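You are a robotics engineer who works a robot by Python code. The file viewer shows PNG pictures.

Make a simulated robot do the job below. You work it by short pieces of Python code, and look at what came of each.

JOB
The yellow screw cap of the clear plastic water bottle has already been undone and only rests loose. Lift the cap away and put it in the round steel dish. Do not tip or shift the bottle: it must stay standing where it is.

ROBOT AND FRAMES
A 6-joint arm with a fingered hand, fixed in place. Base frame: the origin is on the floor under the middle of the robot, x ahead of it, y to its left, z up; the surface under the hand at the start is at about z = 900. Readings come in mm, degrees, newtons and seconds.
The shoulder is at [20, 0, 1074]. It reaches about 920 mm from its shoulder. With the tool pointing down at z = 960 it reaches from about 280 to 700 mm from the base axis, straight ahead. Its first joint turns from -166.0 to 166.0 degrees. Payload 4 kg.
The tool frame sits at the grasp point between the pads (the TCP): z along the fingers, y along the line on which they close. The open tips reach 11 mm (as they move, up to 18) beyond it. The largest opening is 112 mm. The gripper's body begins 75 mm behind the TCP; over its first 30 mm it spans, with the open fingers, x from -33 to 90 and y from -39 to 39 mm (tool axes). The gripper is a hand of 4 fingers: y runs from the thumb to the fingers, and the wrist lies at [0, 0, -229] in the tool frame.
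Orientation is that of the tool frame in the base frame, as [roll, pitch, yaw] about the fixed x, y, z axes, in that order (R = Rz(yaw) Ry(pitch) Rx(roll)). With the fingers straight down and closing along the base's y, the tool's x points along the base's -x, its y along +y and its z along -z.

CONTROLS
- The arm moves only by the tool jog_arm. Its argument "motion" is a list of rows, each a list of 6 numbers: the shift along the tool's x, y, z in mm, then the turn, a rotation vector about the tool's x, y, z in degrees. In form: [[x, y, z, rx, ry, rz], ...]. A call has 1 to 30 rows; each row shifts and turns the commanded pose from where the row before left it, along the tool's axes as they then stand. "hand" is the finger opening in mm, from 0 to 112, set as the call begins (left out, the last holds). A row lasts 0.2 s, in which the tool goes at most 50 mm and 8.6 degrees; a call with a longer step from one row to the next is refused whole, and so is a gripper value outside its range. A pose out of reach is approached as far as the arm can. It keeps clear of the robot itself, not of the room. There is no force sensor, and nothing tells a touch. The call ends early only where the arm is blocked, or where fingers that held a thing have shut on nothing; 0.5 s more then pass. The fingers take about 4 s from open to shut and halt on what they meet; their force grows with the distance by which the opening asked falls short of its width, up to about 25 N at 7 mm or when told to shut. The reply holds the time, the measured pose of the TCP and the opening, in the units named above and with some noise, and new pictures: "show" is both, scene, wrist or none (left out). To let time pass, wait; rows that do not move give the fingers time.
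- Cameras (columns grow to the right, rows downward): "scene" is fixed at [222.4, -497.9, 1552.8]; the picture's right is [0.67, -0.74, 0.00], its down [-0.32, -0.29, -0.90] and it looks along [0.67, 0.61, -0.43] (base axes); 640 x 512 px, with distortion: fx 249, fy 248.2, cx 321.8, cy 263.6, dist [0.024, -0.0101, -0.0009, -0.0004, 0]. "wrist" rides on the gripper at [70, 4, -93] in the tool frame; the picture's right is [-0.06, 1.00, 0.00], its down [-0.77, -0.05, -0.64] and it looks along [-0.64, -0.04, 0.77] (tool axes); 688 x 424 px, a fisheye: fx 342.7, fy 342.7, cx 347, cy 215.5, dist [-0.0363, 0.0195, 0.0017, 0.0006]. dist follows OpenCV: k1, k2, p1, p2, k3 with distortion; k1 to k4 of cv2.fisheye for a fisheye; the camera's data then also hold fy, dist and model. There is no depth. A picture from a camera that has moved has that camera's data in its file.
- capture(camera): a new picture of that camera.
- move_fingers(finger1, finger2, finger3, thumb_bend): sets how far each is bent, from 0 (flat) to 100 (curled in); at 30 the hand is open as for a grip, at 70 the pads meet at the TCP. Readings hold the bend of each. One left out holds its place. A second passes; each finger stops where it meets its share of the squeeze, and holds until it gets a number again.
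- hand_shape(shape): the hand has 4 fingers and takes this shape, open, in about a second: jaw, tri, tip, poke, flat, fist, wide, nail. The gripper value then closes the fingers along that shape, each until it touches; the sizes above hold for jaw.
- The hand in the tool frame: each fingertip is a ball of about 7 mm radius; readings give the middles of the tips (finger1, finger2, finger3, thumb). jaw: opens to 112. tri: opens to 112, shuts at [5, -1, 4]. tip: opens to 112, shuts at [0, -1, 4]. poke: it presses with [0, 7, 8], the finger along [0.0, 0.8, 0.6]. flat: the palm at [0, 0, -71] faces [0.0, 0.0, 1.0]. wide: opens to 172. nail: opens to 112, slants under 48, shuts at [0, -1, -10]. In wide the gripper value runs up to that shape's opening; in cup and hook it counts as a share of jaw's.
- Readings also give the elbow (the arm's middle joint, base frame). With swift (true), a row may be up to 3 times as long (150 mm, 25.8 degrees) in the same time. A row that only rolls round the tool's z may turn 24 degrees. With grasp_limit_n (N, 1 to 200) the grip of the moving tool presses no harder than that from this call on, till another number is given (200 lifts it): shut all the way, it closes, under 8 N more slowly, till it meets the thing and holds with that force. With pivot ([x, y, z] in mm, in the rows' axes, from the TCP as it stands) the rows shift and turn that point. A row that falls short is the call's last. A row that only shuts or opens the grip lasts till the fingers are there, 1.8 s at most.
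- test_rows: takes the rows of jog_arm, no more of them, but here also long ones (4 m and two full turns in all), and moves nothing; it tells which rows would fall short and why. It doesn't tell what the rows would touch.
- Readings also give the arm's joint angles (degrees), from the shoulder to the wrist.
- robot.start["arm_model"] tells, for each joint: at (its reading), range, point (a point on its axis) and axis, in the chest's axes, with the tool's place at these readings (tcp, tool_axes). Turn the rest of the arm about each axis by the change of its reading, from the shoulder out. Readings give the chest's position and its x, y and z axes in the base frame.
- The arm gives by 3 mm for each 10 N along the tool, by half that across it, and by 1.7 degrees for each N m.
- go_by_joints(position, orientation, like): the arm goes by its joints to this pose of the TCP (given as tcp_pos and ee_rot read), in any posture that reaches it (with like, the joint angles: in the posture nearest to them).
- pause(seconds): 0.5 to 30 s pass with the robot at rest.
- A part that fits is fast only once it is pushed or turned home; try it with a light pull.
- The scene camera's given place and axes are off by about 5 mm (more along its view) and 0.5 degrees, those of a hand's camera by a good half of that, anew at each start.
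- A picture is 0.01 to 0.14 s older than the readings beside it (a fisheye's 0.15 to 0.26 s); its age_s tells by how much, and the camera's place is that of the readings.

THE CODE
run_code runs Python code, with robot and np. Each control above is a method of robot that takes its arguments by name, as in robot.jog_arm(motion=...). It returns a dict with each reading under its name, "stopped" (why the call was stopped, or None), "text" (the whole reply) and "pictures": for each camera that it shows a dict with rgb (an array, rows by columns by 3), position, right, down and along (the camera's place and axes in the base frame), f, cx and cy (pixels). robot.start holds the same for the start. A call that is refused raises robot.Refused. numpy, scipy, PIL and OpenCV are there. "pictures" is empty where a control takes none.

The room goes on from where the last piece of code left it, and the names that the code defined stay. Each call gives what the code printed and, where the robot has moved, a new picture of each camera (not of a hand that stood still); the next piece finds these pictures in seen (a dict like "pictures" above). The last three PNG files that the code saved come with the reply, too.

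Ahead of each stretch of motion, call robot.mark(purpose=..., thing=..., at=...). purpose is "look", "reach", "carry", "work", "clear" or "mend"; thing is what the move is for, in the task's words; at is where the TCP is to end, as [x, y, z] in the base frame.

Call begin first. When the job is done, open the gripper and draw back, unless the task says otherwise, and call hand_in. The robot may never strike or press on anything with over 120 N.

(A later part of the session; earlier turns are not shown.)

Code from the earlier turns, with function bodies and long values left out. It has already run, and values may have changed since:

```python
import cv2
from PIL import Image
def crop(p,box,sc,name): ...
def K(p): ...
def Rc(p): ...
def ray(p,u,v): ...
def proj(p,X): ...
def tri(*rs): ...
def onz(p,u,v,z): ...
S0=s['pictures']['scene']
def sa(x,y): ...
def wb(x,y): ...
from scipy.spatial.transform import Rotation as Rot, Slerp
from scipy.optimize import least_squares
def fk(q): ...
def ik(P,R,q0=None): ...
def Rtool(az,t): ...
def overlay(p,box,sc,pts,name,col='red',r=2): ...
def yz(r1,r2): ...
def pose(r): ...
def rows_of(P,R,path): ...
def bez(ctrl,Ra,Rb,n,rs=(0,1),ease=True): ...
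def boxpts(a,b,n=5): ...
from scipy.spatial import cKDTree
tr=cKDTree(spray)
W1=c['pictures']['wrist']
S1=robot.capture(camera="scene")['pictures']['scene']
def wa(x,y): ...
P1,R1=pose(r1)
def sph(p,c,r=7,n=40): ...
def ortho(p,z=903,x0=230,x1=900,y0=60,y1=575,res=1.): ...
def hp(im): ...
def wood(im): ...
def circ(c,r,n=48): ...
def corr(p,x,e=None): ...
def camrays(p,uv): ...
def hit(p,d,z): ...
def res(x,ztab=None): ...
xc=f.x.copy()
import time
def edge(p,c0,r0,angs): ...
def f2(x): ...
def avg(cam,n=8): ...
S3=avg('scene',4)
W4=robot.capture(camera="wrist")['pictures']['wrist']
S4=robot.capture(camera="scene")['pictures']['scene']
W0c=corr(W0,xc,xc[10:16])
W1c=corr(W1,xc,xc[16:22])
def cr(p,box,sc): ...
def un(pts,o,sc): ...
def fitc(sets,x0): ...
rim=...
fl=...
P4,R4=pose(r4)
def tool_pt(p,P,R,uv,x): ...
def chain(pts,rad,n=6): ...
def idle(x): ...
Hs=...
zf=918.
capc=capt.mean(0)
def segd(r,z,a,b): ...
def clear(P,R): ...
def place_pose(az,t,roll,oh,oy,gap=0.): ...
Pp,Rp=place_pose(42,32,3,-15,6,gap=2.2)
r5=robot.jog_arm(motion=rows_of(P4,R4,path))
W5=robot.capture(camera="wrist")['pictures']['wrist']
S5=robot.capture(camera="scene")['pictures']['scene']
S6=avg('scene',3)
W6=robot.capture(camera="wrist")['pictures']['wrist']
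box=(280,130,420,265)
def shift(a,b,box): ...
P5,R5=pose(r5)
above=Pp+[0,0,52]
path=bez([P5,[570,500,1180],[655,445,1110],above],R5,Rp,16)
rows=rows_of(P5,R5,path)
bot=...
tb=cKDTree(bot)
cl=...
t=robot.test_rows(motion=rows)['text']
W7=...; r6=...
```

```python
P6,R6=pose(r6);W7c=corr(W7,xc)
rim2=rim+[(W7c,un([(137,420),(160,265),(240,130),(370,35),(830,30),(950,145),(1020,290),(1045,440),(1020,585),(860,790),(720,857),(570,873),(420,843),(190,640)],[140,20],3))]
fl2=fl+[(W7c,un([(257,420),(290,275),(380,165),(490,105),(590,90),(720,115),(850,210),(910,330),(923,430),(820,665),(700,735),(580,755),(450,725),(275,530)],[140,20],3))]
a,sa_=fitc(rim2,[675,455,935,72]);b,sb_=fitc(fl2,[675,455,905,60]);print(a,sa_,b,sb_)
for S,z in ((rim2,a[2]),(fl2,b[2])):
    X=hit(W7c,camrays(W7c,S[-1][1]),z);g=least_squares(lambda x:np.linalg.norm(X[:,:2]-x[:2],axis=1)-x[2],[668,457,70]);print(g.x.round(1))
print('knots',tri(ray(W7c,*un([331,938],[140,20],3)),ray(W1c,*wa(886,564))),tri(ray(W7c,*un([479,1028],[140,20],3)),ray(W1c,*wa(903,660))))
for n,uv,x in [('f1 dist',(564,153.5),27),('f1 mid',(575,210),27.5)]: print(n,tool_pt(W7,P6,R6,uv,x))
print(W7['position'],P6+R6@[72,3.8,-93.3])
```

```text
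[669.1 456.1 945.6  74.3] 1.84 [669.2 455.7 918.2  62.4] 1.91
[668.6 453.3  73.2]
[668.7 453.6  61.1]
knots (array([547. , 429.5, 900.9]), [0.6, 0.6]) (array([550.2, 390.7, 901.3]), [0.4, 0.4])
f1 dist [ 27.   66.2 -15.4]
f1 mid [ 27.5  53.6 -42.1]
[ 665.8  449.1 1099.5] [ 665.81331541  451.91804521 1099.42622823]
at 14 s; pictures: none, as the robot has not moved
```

```python
Rct=R1.T@Rc(W1);Re=Rot.from_matrix(Rc(W7)@Rct.T).as_matrix();Pe=W7['position']-Re@[72,3.8,-93.3];print(Pe,P6)
Dc=np.array([668.6,453.4])
def idle23(x): return chain([[x,28,-78],[x,53.6,-42],[x,65.5,-16],[x,69.5,2.3]],[11,10,8.5,7])
Hs_base=Hs.copy()
def clear2(P,R,H):
    X=H[:,:3]@R.T+P;r=np.linalg.norm(X[:,:2]-Dc,axis=1)
    w=np.minimum(np.minimum(segd(r,X[:,2],[62,918],[71,944])-1,segd(r,X[:,2],[71.3,943.8],[71.4,943.9])-2),segd(r,X[:,2],[60,902],[62,918])-1)-H[:,3]
    f=np.where(r<63,X[:,2]-zf-H[:,3],X[:,2]-908-H[:,3]).min()
    return w.min(),f
Hall=np.vstack([Hs_base,idle23(19),idle23(-19)])
for t in (28,32,36):
    for roll in (0,3,6,9):
        best=None
        for oh in range(-30,31,3):
            for oy in range(-40,41,1):
                P,R=place_pose(42,t,roll,oh,oy);w,f=clear2(P,R,Hall)
                up=max(0,1-f);P[2]+=up;w,f=clear2(P,R,Hall)
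                if up<5 and (best is None or w>best[0]): best=(round(w,1),round(up,1),oh,oy,P.round(1),round((R@capc+P)[2]-zf-6.4,1),(P+R@[-19,69.5,2]).round())
        print(t,roll,*best)
print('ink pad lid corners',onz(W7c,529,152,908),onz(W7c,425,286,908))
```

```text
[658.76472717 439.72964142 982.17126816] [658.8 442.5 982.1]
28 0 1.3 0.7 -6 15 [673.4 436.7 929.8] 2.8 [708. 374. 919.]
28 3 2.5 1.2 -6 16 [674.  436.  930.4] 3.4 [709. 373. 923.]
28 6 3.8 2.3 -6 16 [673.9 436.1 931.9] 4.8 [709. 373. 929.]
28 9 5.5 3.2 -9 16 [671.6 434.2 933.3] 6.2 [707. 371. 934.]
32 0 1.0 1.7 -6 14 [672.6 437.3 929.6] 2.7 [708. 376. 918.]
32 3 2.2 2.1 -6 15 [673.2 436.6 930.3] 3.4 [709. 375. 922.]
32 6 3.6 3.0 -9 15 [670.9 434.7 931.8] 4.8 [707. 372. 927.]
32 9 5.1 3.7 -9 16 [671.5 434.1 933.2] 6.2 [707. 372. 932.]
36 0 0.6 2.7 -6 14 [672.5 437.2 929.5] 2.7 [708. 376. 917.]
36 3 1.8 2.6 -6 15 [673.1 436.5 930.2] 3.4 [709. 375. 921.]
36 6 3.3 3.3 -9 15 [670.8 434.6 931.7] 4.8 [707. 373. 926.]
36 9 4.7 4.0 -12 14 [667.8 433.4 933.1] 6.2 [705. 371. 931.]
ink pad lid corners [751.4 365.5 908. ] [644.4 365.2 908. ]
at 14 s; pictures: none, as the robot has not moved
```

```python
r7=robot.move_fingers(finger1=3,finger3=3);print(r7['text'])
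W8=robot.capture(camera="wrist")['pictures']['wrist']
for t in (30,32):
    for roll in (0,3):
        best=None
        for oh in range(-30,31,3):
            for oy in range(-10,25,1):
                P,R=place_pose(42,t,roll,oh,oy);w,f=clear2(P,R,Hs_base)
                up=max(0,1-f);P[2]+=up;w,f=clear2(P,R,Hs_base)
                if up<5 and (best is None or w>best[0]): best=(round(w,1),round(up,1),oh,oy,P.round(1),np.round(clear2(P,R,Hall),1))
        print(t,roll,*best)
for oh,oy in ((-12,8),(-12,10),(-9,12),(-9,14)):
    P,R=place_pose(42,32,3,oh,oy,2.1);print(oh,oy,P.round(1),np.round(clear2(P,R,Hs_base),1),np.round(clear2(P,R,Hall),1))
```

```text
t: 14.8
tcp_pos: [660.9, 442.3, 982.5]
ee_rot: [176.4, -32.1, 44.0]
width: 86.1
shape: fingers
bend: [14.0, 61.0, 13.0, 60.0]
fingertips: [[18.6, 76.4, -2.7], [-0.3, 20.1, 4.1], [-19.5, 77.2, -3.2], [0.2, -22.1, 2.8]]
joint angles: [-33.8, 60.8, 0.0, 46.6, -2.6, 40.4, 83.0]
elbow: [316.6, 199.4, 1230.8]
chest position: [0.8, 0.3, 1074.0]
chest axes: [[1.0, 0.0, 0.0], [0.0, 1.0, 0.0], [0.0, 0.0, 1.0]]
30 0 7.3 1.2 -15 2 [658.  440.2 929.7] [-8.9  1. ]
30 3 9.1 1.7 -12 5 [662.1 440.1 930.4] [-7.  1.]
32 0 7.1 1.7 -15 2 [657.9 440.2 929.6] [-8.9  1. ]
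32 3 8.8 2.1 -12 5 [662.1 440.1 930.3] [-6.8  1. ]
-12 8 [664.1 437.8 930.3] [6.4 1. ] [-4.  1.]
-12 10 [665.4 436.3 930.3] [4.7 1. ] [-2.  1.]
-9 12 [669.  436.9 930.3] [4.2 1. ] [-0.3  1. ]
-9 14 [670.3 435.4 930.3] [2.6 1. ] [1.5 1. ]
at 15 s; pictures: scene, wrist
```

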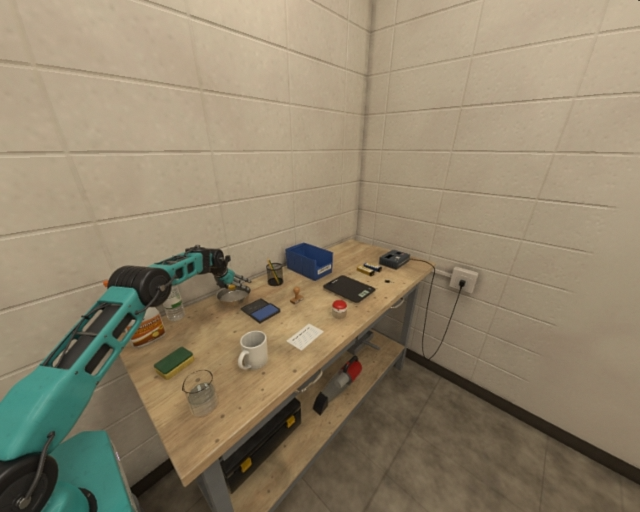

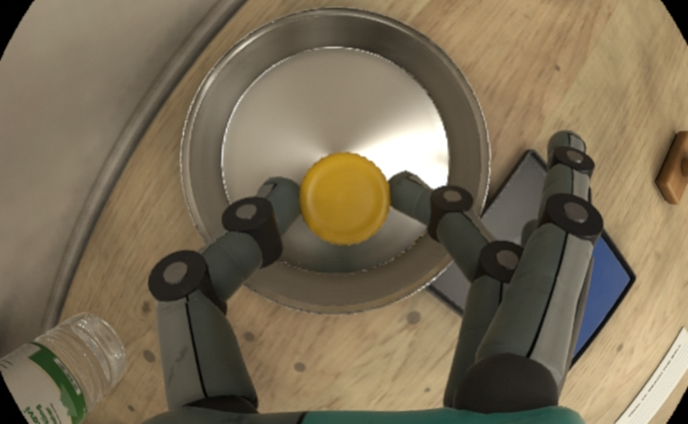

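```python
W8=robot.capture(camera="wrist")['pictures']['wrist'];print(W8['position'],W8['age_s'])
crop(W8,(160,0,520,330),3,'a.png')
crop(W8,(480,110,660,300),5,'b.png')
```

```text
[ 666.5  450.  1100.1] 0.237
at 15 s; pictures: a.png, b.png
```

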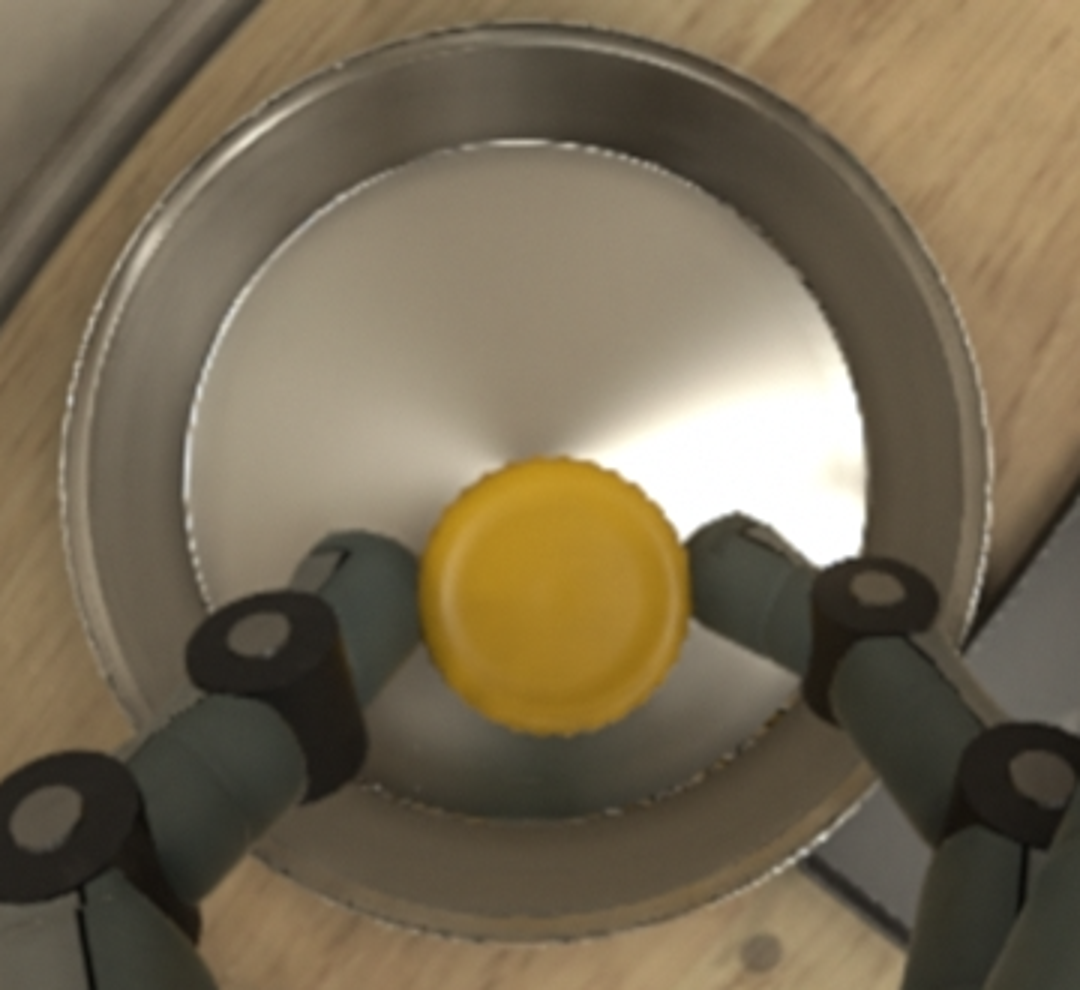

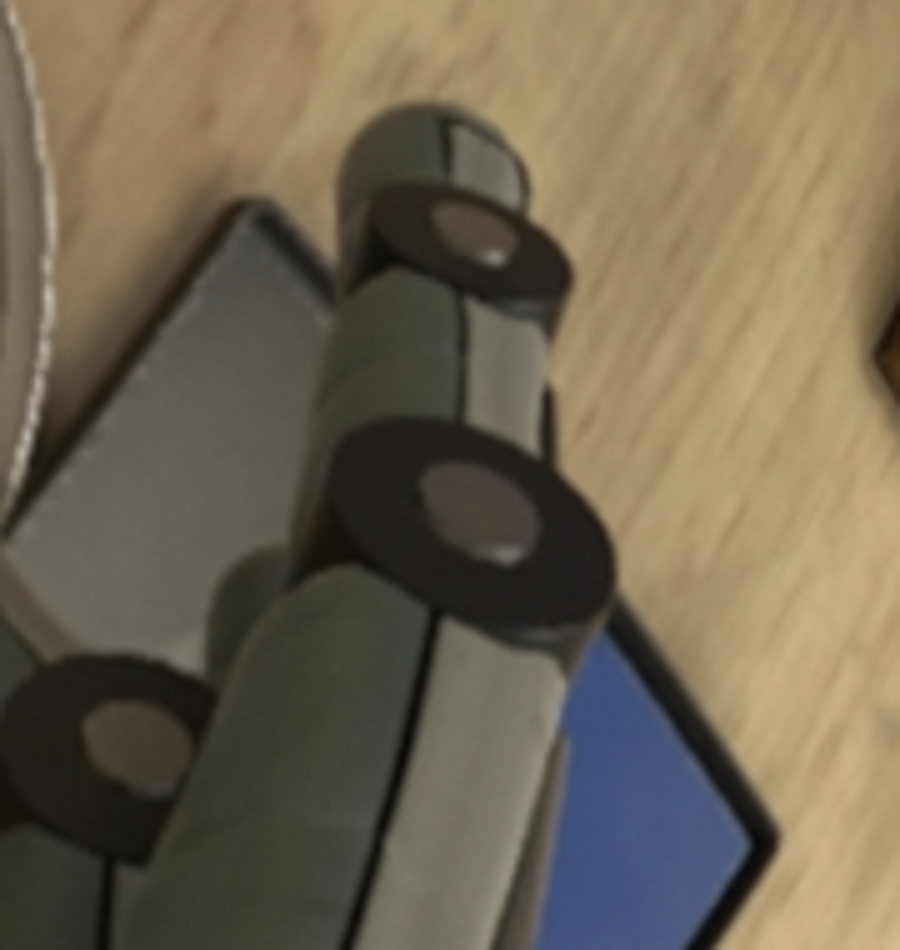

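```python
W8c=corr(W8,xc)
rim3=[rim[0],(W8c,un([(60,480),(85,330),(160,190),(330,68),(520,24),(700,60),(850,150),(950,305),(992,470),(970,635),(810,855),(680,917),(530,940),(380,915),(260,855),(110,690)],[160,0],3))]
fl3=[fl[0],(W8c,un([(186,490),(215,345),(300,225),(410,163),(525,141),(660,170),(780,255),(850,380),(867,490),(770,722),(650,797),(520,820),(385,790),(205,595)],[160,0],3))]
a,sa_=fitc(rim3,[675,455,935,72]);b,sb_=fitc(fl3,[675,455,905,60]);print(a,sa_,b,sb_)
print('knot',tri(ray(W8c,*un([762,952],[160,0],3)),ray(W0c,*wb(35,874))),tri(ray(W8c,299.5,367),ray(W0c,*wb(136,715))),tri(ray(W8c,249,337),ray(W0c,*wb(237,704))))
Re=Rot.from_matrix(Rc(W8)@Rct.T).as_matrix();Pe=W8['position']-Re@[72,3.8,-93.3];print(Pe)
X=hit(W8c,camrays(W8c,rim3[1][1]),a[2]);g=least_squares(lambda x:np.linalg.norm(X[:,:2]-x[:2],axis=1)-x[2],[668,457,70]);print(g.x.round(1));Dc=g.x[:2]
def idle14(x): return chain([[x,28,-78],[x,55.5,-44],[x,70,-20],[x,77,-3]],[11,10,8.5,7])
H14=np.vstack([Hs_base,idle14(19),idle14(-19)])
for oh,oy in ((-12,5),(-12,7),(-12,8),(-12,10),(-9,10),(-9,12)):
    P,R=place_pose(42,31,3.5,oh,oy,2.1);print(oh,oy,P.round(1),np.round(clear2(P,R,Hs_base),1),np.round(clear2(P,R,H14),1),[round(clear2(P+[0,0,z],R,H14)[0],1) for z in (10,20,30,40)],[round(clear2(P+[0,0,z],R,Hs_base)[0],1) for z in (10,20,30,40)])
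```

```text
[668.5 455.9 946.8  74.1] 1.03 [669.2 455.6 919.5  62.2] 0.31
knot (array([624.4, 356.8, 904. ]), [1.0, 1.0]) (array([549.4, 390.9, 904.6]), [0.9, 0.9]) (array([545.9, 429.8, 904.5]), [0.9, 0.9])
[659.59503421 440.82411558 982.74815897]
[669.  455.2  74.5]
-12 5 [662.5 441.9 930.7] [9.3 1.1] [1.4 1.1] [np.float64(5.1), np.float64(8.6), np.float64(13.4), np.float64(20.8)] [np.float64(13.8), np.float64(18.7), np.float64(24.4), np.float64(31.3)]
-12 7 [663.9 440.4 930.7] [7.9 1.1] [2.9 1.1] [np.float64(6.8), np.float64(10.3), np.float64(14.8), np.float64(21.9)] [np.float64(12.1), np.float64(17.3), np.float64(24.6), np.float64(32.3)]
-12 8 [664.5 439.7 930.7] [7.1 1.1] [3.6 1.1] [np.float64(7.7), np.float64(11.2), np.float64(15.6), np.float64(22.5)] [np.float64(11.2), np.float64(16.6), np.float64(24.0), np.float64(31.8)]
-12 10 [665.9 438.2 930.7] [5.5 1.1] [5.2 1.1] [np.float64(9.4), np.float64(12.9), np.float64(17.2), np.float64(23.7)] [np.float64(9.5), np.float64(15.2), np.float64(22.8), np.float64(30.6)]
-9 10 [668.1 440.2 930.7] [6.6 1.1] [3.8 1.1] [np.float64(8.2), np.float64(11.9), np.float64(16.3), np.float64(23.1)] [np.float64(10.5), np.float64(16.0), np.float64(23.5), np.float64(31.2)]
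-9 12 [669.4 438.7 930.7] [5.  1.1] [5.  1.1] [np.float64(8.7), np.float64(13.6), np.float64(17.9), np.float64(24.3)] [np.float64(8.7), np.float64(14.6), np.float64(22.2), np.float64(29.9)]
at 15 s; pictures: none, as the robot has not moved
```

```python
Pp,Rp=place_pose(42,31,3.5,-12,9.5,2.4);print(Pp)
robot.mark(purpose="carry",thing="yellow screw cap",at=Pp.round().tolist())
path=bez([Pe,Pp+[0,0,22],Pp],Re,Rp,7)
r8=robot.jog_arm(motion=rows_of(Pe,Re,path));print(r8['text'])
W9=robot.capture(camera="wrist")['pictures']['wrist'];S9=robot.capture(camera="scene")['pictures']['scene']
crop(W9,(200,90,500,320),4,'a.png');crop(S9,(190,245,280,330),10,'b.png')
```

```text
[665.52769549 438.59001677 930.96383358]
t: 16.6
tcp_pos: [666.1, 439.1, 930.8]
ee_rot: [175.9, -31.1, 44.3]
width: 87.6
shape: fingers
bend: [11.0, 61.0, 12.0, 60.0]
fingertips: [[19.4, 77.7, -4.4], [-0.3, 20.1, 4.1], [-19.8, 79.5, -5.3], [0.2, -22.1, 2.8]]
joint angles: [-33.6, 65.3, 0.0, 46.3, -1.9, 37.1, 81.9]
elbow: [323.8, 203.9, 1203.3]
joints allow a turn about the tool's z of: [90.0, -250.0]
chest position: [0.8, 0.3, 1074.0]
chest axes: [[1.0, 0.0, 0.0], [0.0, 1.0, 0.0], [0.0, 0.0, 1.0]]
at 17 s; pictures: scene, wrist, a.png, b.png
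```

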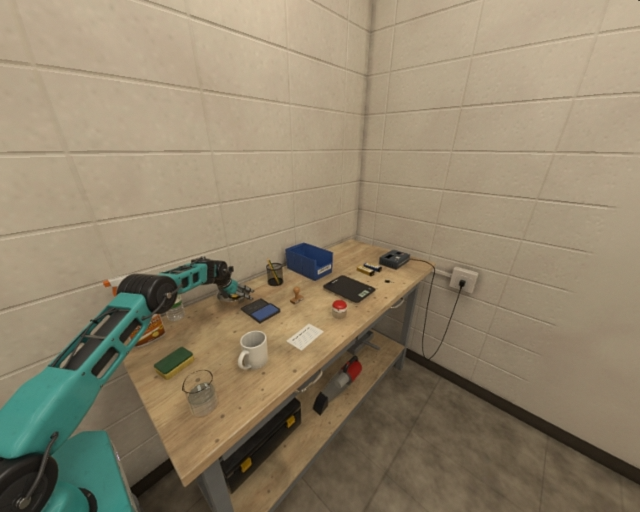

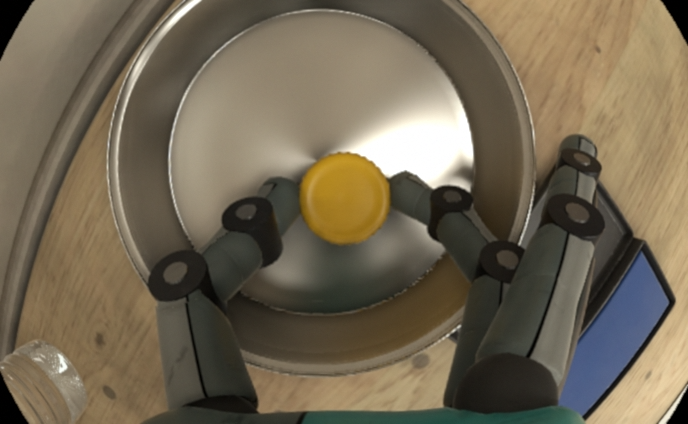

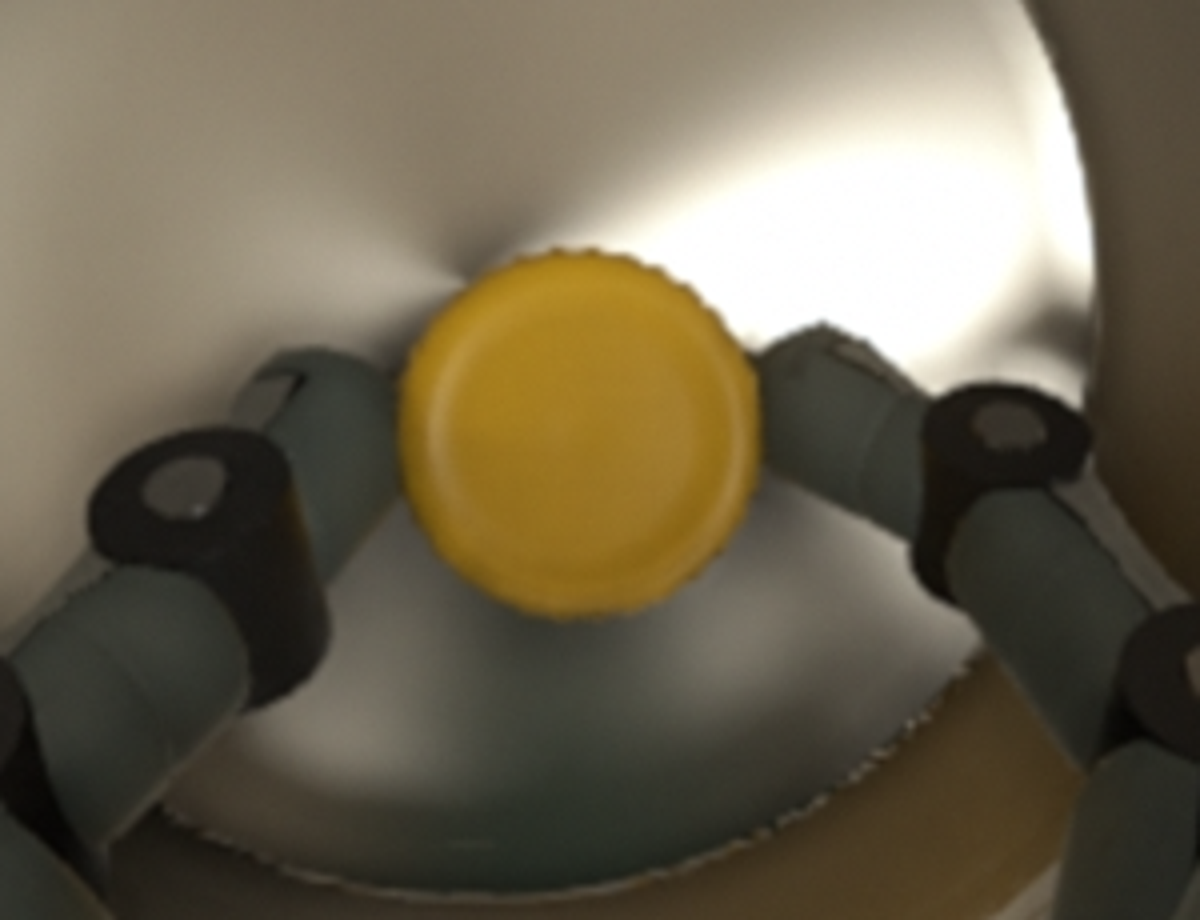

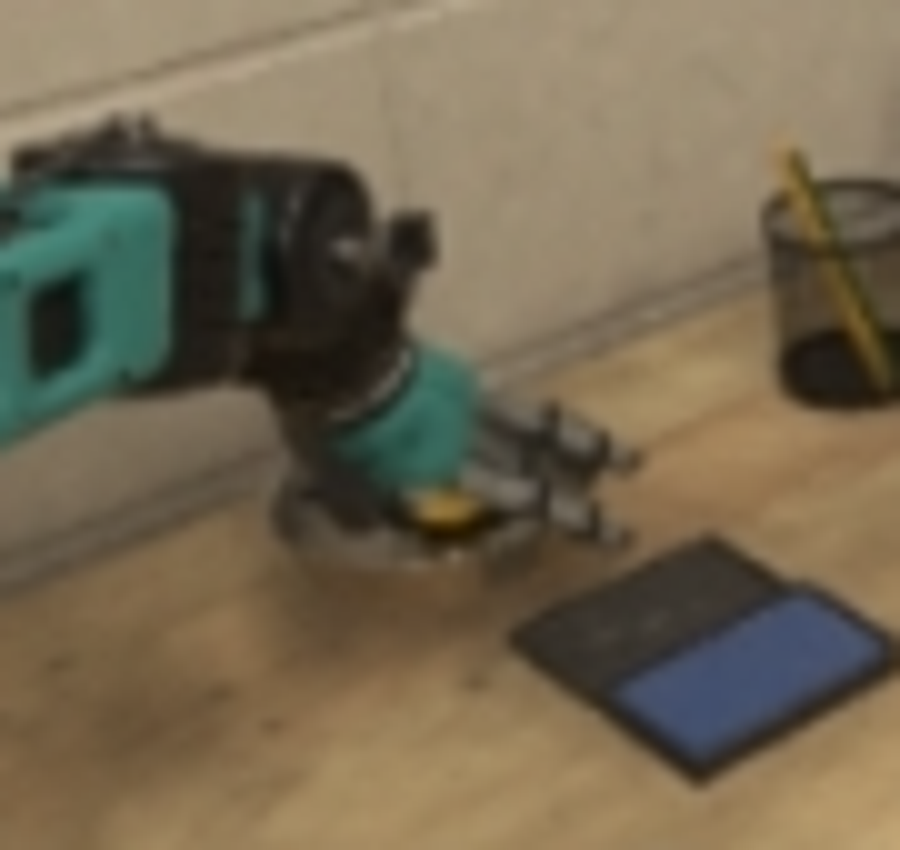

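```python
P8,R8=pose(r8)
end=np.array([600,345,1090.])
robot.mark(purpose="clear",thing="yellow screw cap",at=end.tolist())
r9=robot.move_fingers(finger2=54,thumb_bend=54);print(r9['text'])
W10=robot.capture(camera="wrist")['pictures']['wrist']
crop(W10,(200,90,500,320),4,'a.png')
```

```text
t: 17.9
tcp_pos: [666.0, 439.1, 931.0]
ee_rot: [176.0, -30.7, 44.3]
width: 98.2
shape: fingers
bend: [7.0, 55.0, 7.0, 54.0]
fingertips: [[19.2, 81.7, -5.8], [0.7, 28.6, 3.5], [-19.3, 81.0, -6.1], [0.0, -29.9, 3.1]]
joint angles: [-33.6, 65.6, 0.0, 45.3, -1.8, 38.2, 81.9]
elbow: [331.5, 204.7, 1201.7]
chest position: [0.8, 0.3, 1074.0]
chest axes: [[1.0, 0.0, 0.0], [0.0, 1.0, 0.0], [0.0, 0.0, 1.0]]
at 18 s; pictures: scene, wrist, a.png
```

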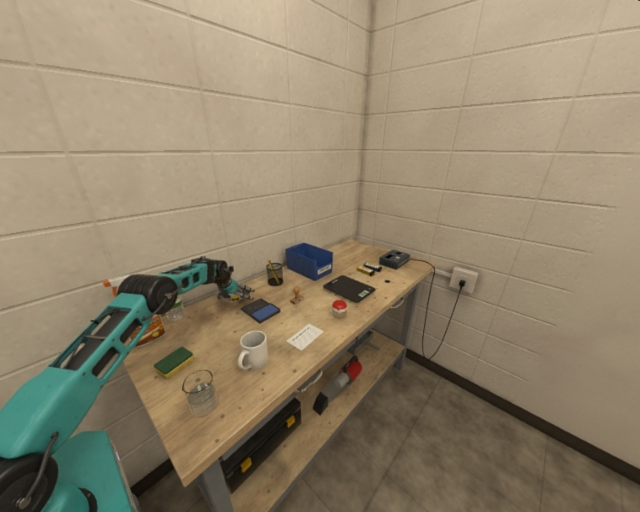

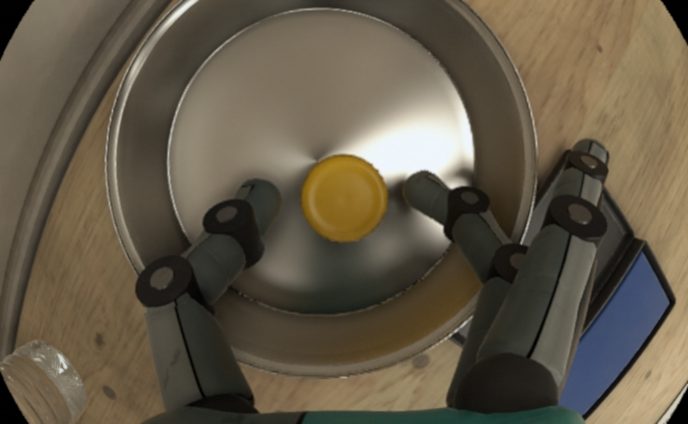

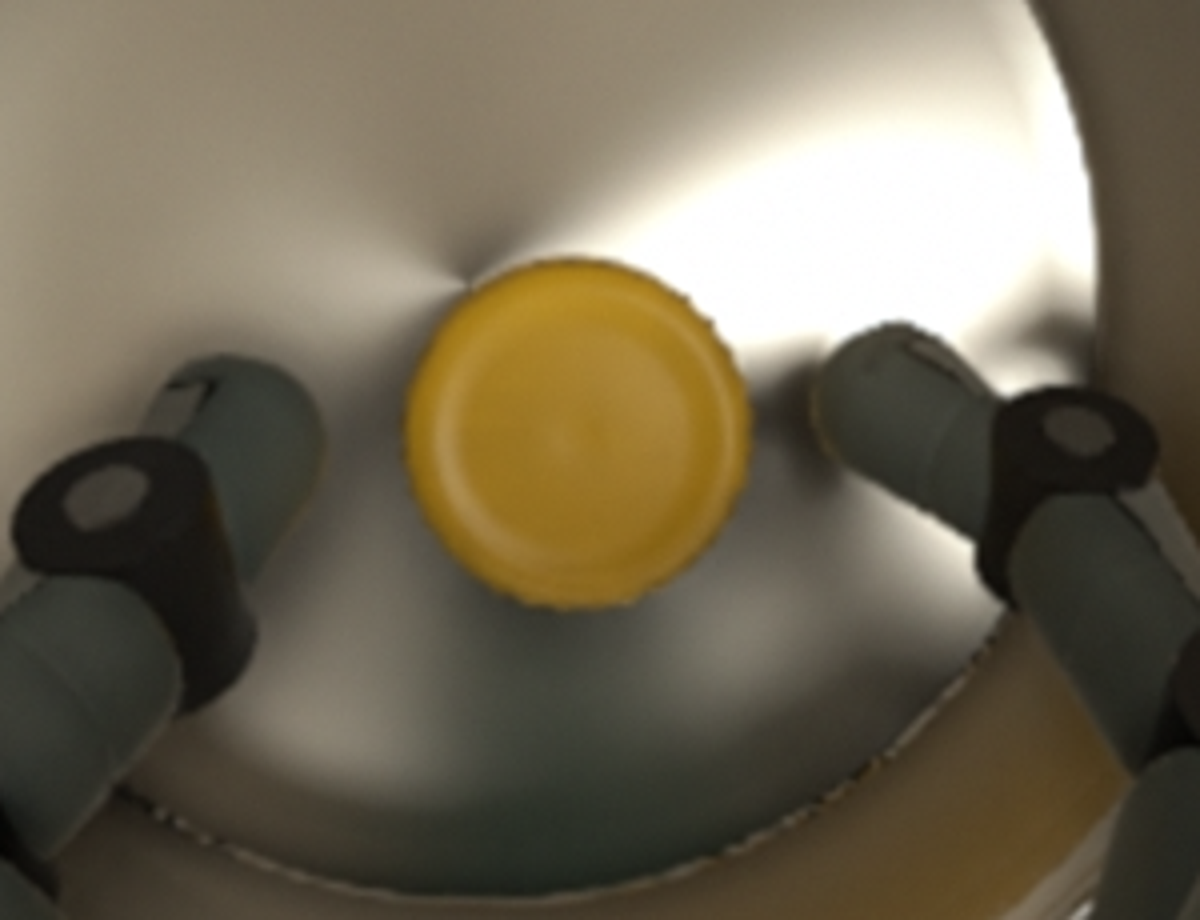

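```python
P9,R9=pose(r9)
path=bez([P9,P9+[0,0,70],P9+[-10,-15,130],end],R9,R9,11)
rows=rows_of(P9,R9,path)
print([round(clear2(p,r,H14)[0]) for p,r in path])
t=robot.test_rows(motion=rows)['text'];print(t)
if t.startswith('every'):
    r10=robot.jog_arm(motion=rows);print(r10['text'])
    S11=avg('scene',2);W11=robot.capture(camera="wrist")['pictures']['wrist']
    crop(S11,(80,200,300,360),5,'a.png')
    print('cap in dish?')
    crop(W11,(0,0,460,300),3,'b.png')
```

```text
[9, 15, 28, 46, 65, 82, 96, 109, 122, 133, 142]
every row is in reach
fingertips at the last pose, as now bent (base frame): [[663.0, 295.0, 1110.0], [620.0, 326.0, 1088.0], [639.0, 272.0, 1090.0], [581.0, 369.0, 1086.0]]
t: 20.6
tcp_pos: [598.1, 345.6, 1088.9]
ee_rot: [176.0, -30.7, 44.3]
width: 98.2
shape: fingers
bend: [8.0, 54.0, 3.0, 54.0]
fingertips: [[19.2, 81.7, -5.8], [0.1, 29.1, 4.1], [-18.7, 86.3, -9.5], [0.0, -29.9, 3.1]]
joint angles: [-29.0, 37.0, 0.0, 74.6, -4.8, 37.7, 79.8]
elbow: [247.7, 127.8, 1361.7]
joints allow a turn about the tool's z of: [90.0, -250.0]
chest position: [0.8, 0.3, 1074.0]
chest axes: [[1.0, 0.0, 0.0], [0.0, 1.0, 0.0], [0.0, 0.0, 1.0]]
cap in dish?
at 21 s; pictures: scene, wrist, a.png, b.png
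```

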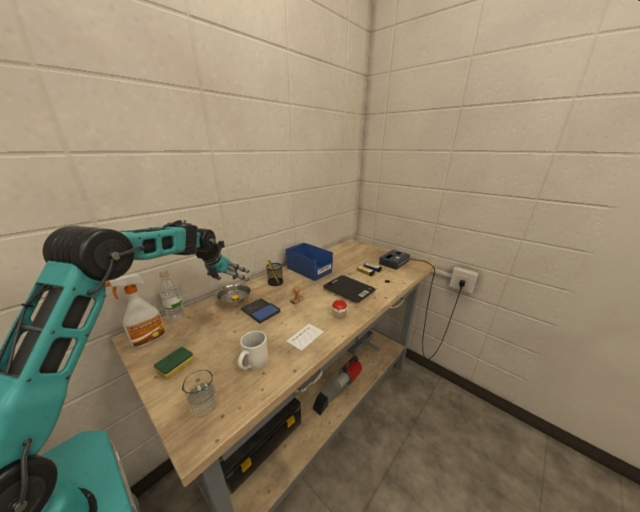

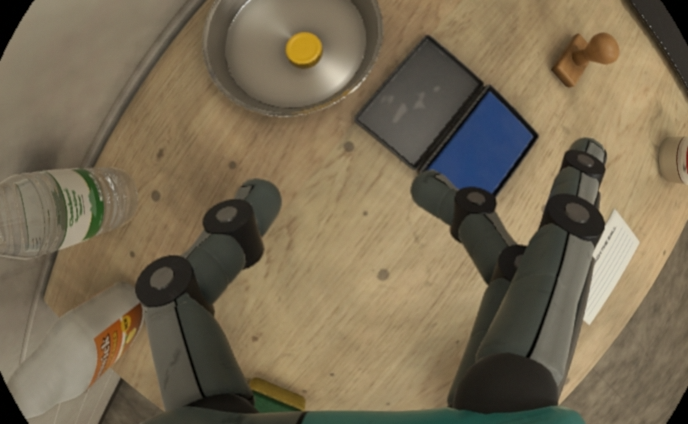

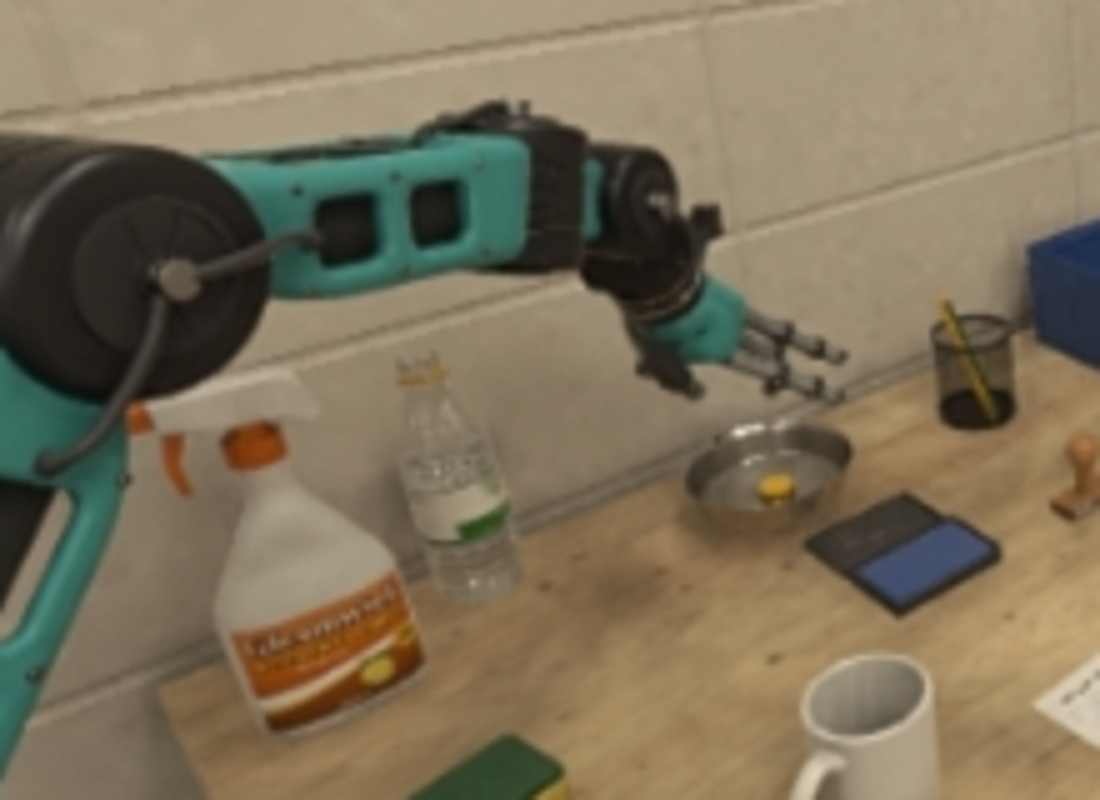

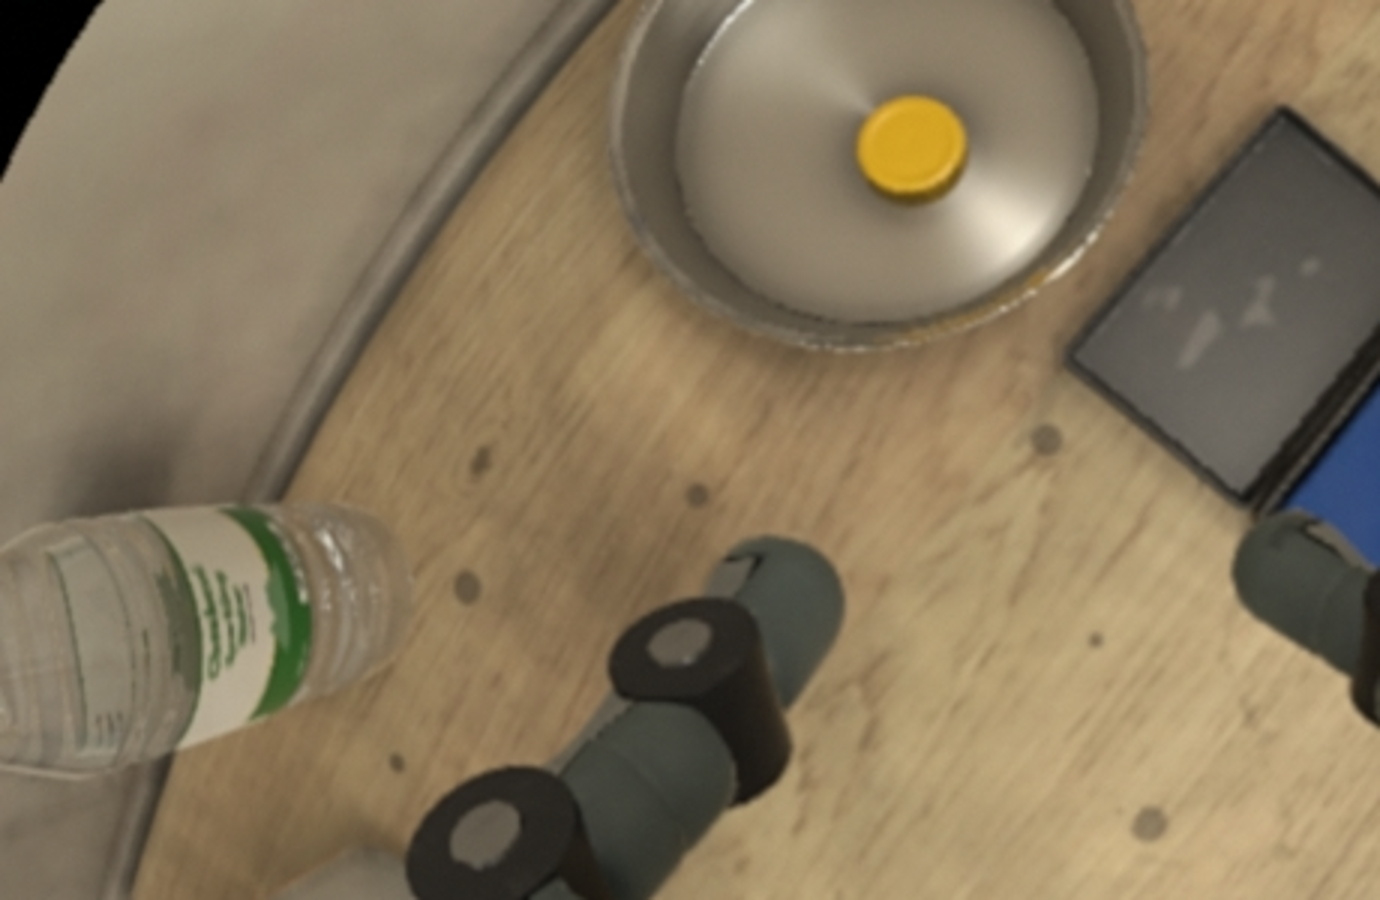

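```python
for n,b in (('bottle',(161,295,186,312)),('spray',(125,315,165,345)),('dish',(214,282,254,296)),('ink pad',(240,298,283,325)),('mug',(235,328,272,372)),('cup',(262,258,287,288))):
    print(n,shift(S1,S11,b))
print('px for 4 mm along -x',proj(S0,[440,518,980])-proj(S0,[444,518,980]))
```

```text
bottle (array([-1.19,  0.15]), 0.98)
spray (array([-0.01,  0.01]), 0.99)
dish (array([ 0.01, -0.08]), 0.98)
ink pad (array([ 0.01, -0.02]), 1.0)
mug (array([-0.01,  0.01]), 1.0)
cup (array([ 0.01, -0.02]), 1.0)
px for 4 mm along -x [[-1.0800192  0.4178127]]
at 21 s; pictures: none, as the robot has not moved
```

Request:
hand_in()

```text
Handed in.
```

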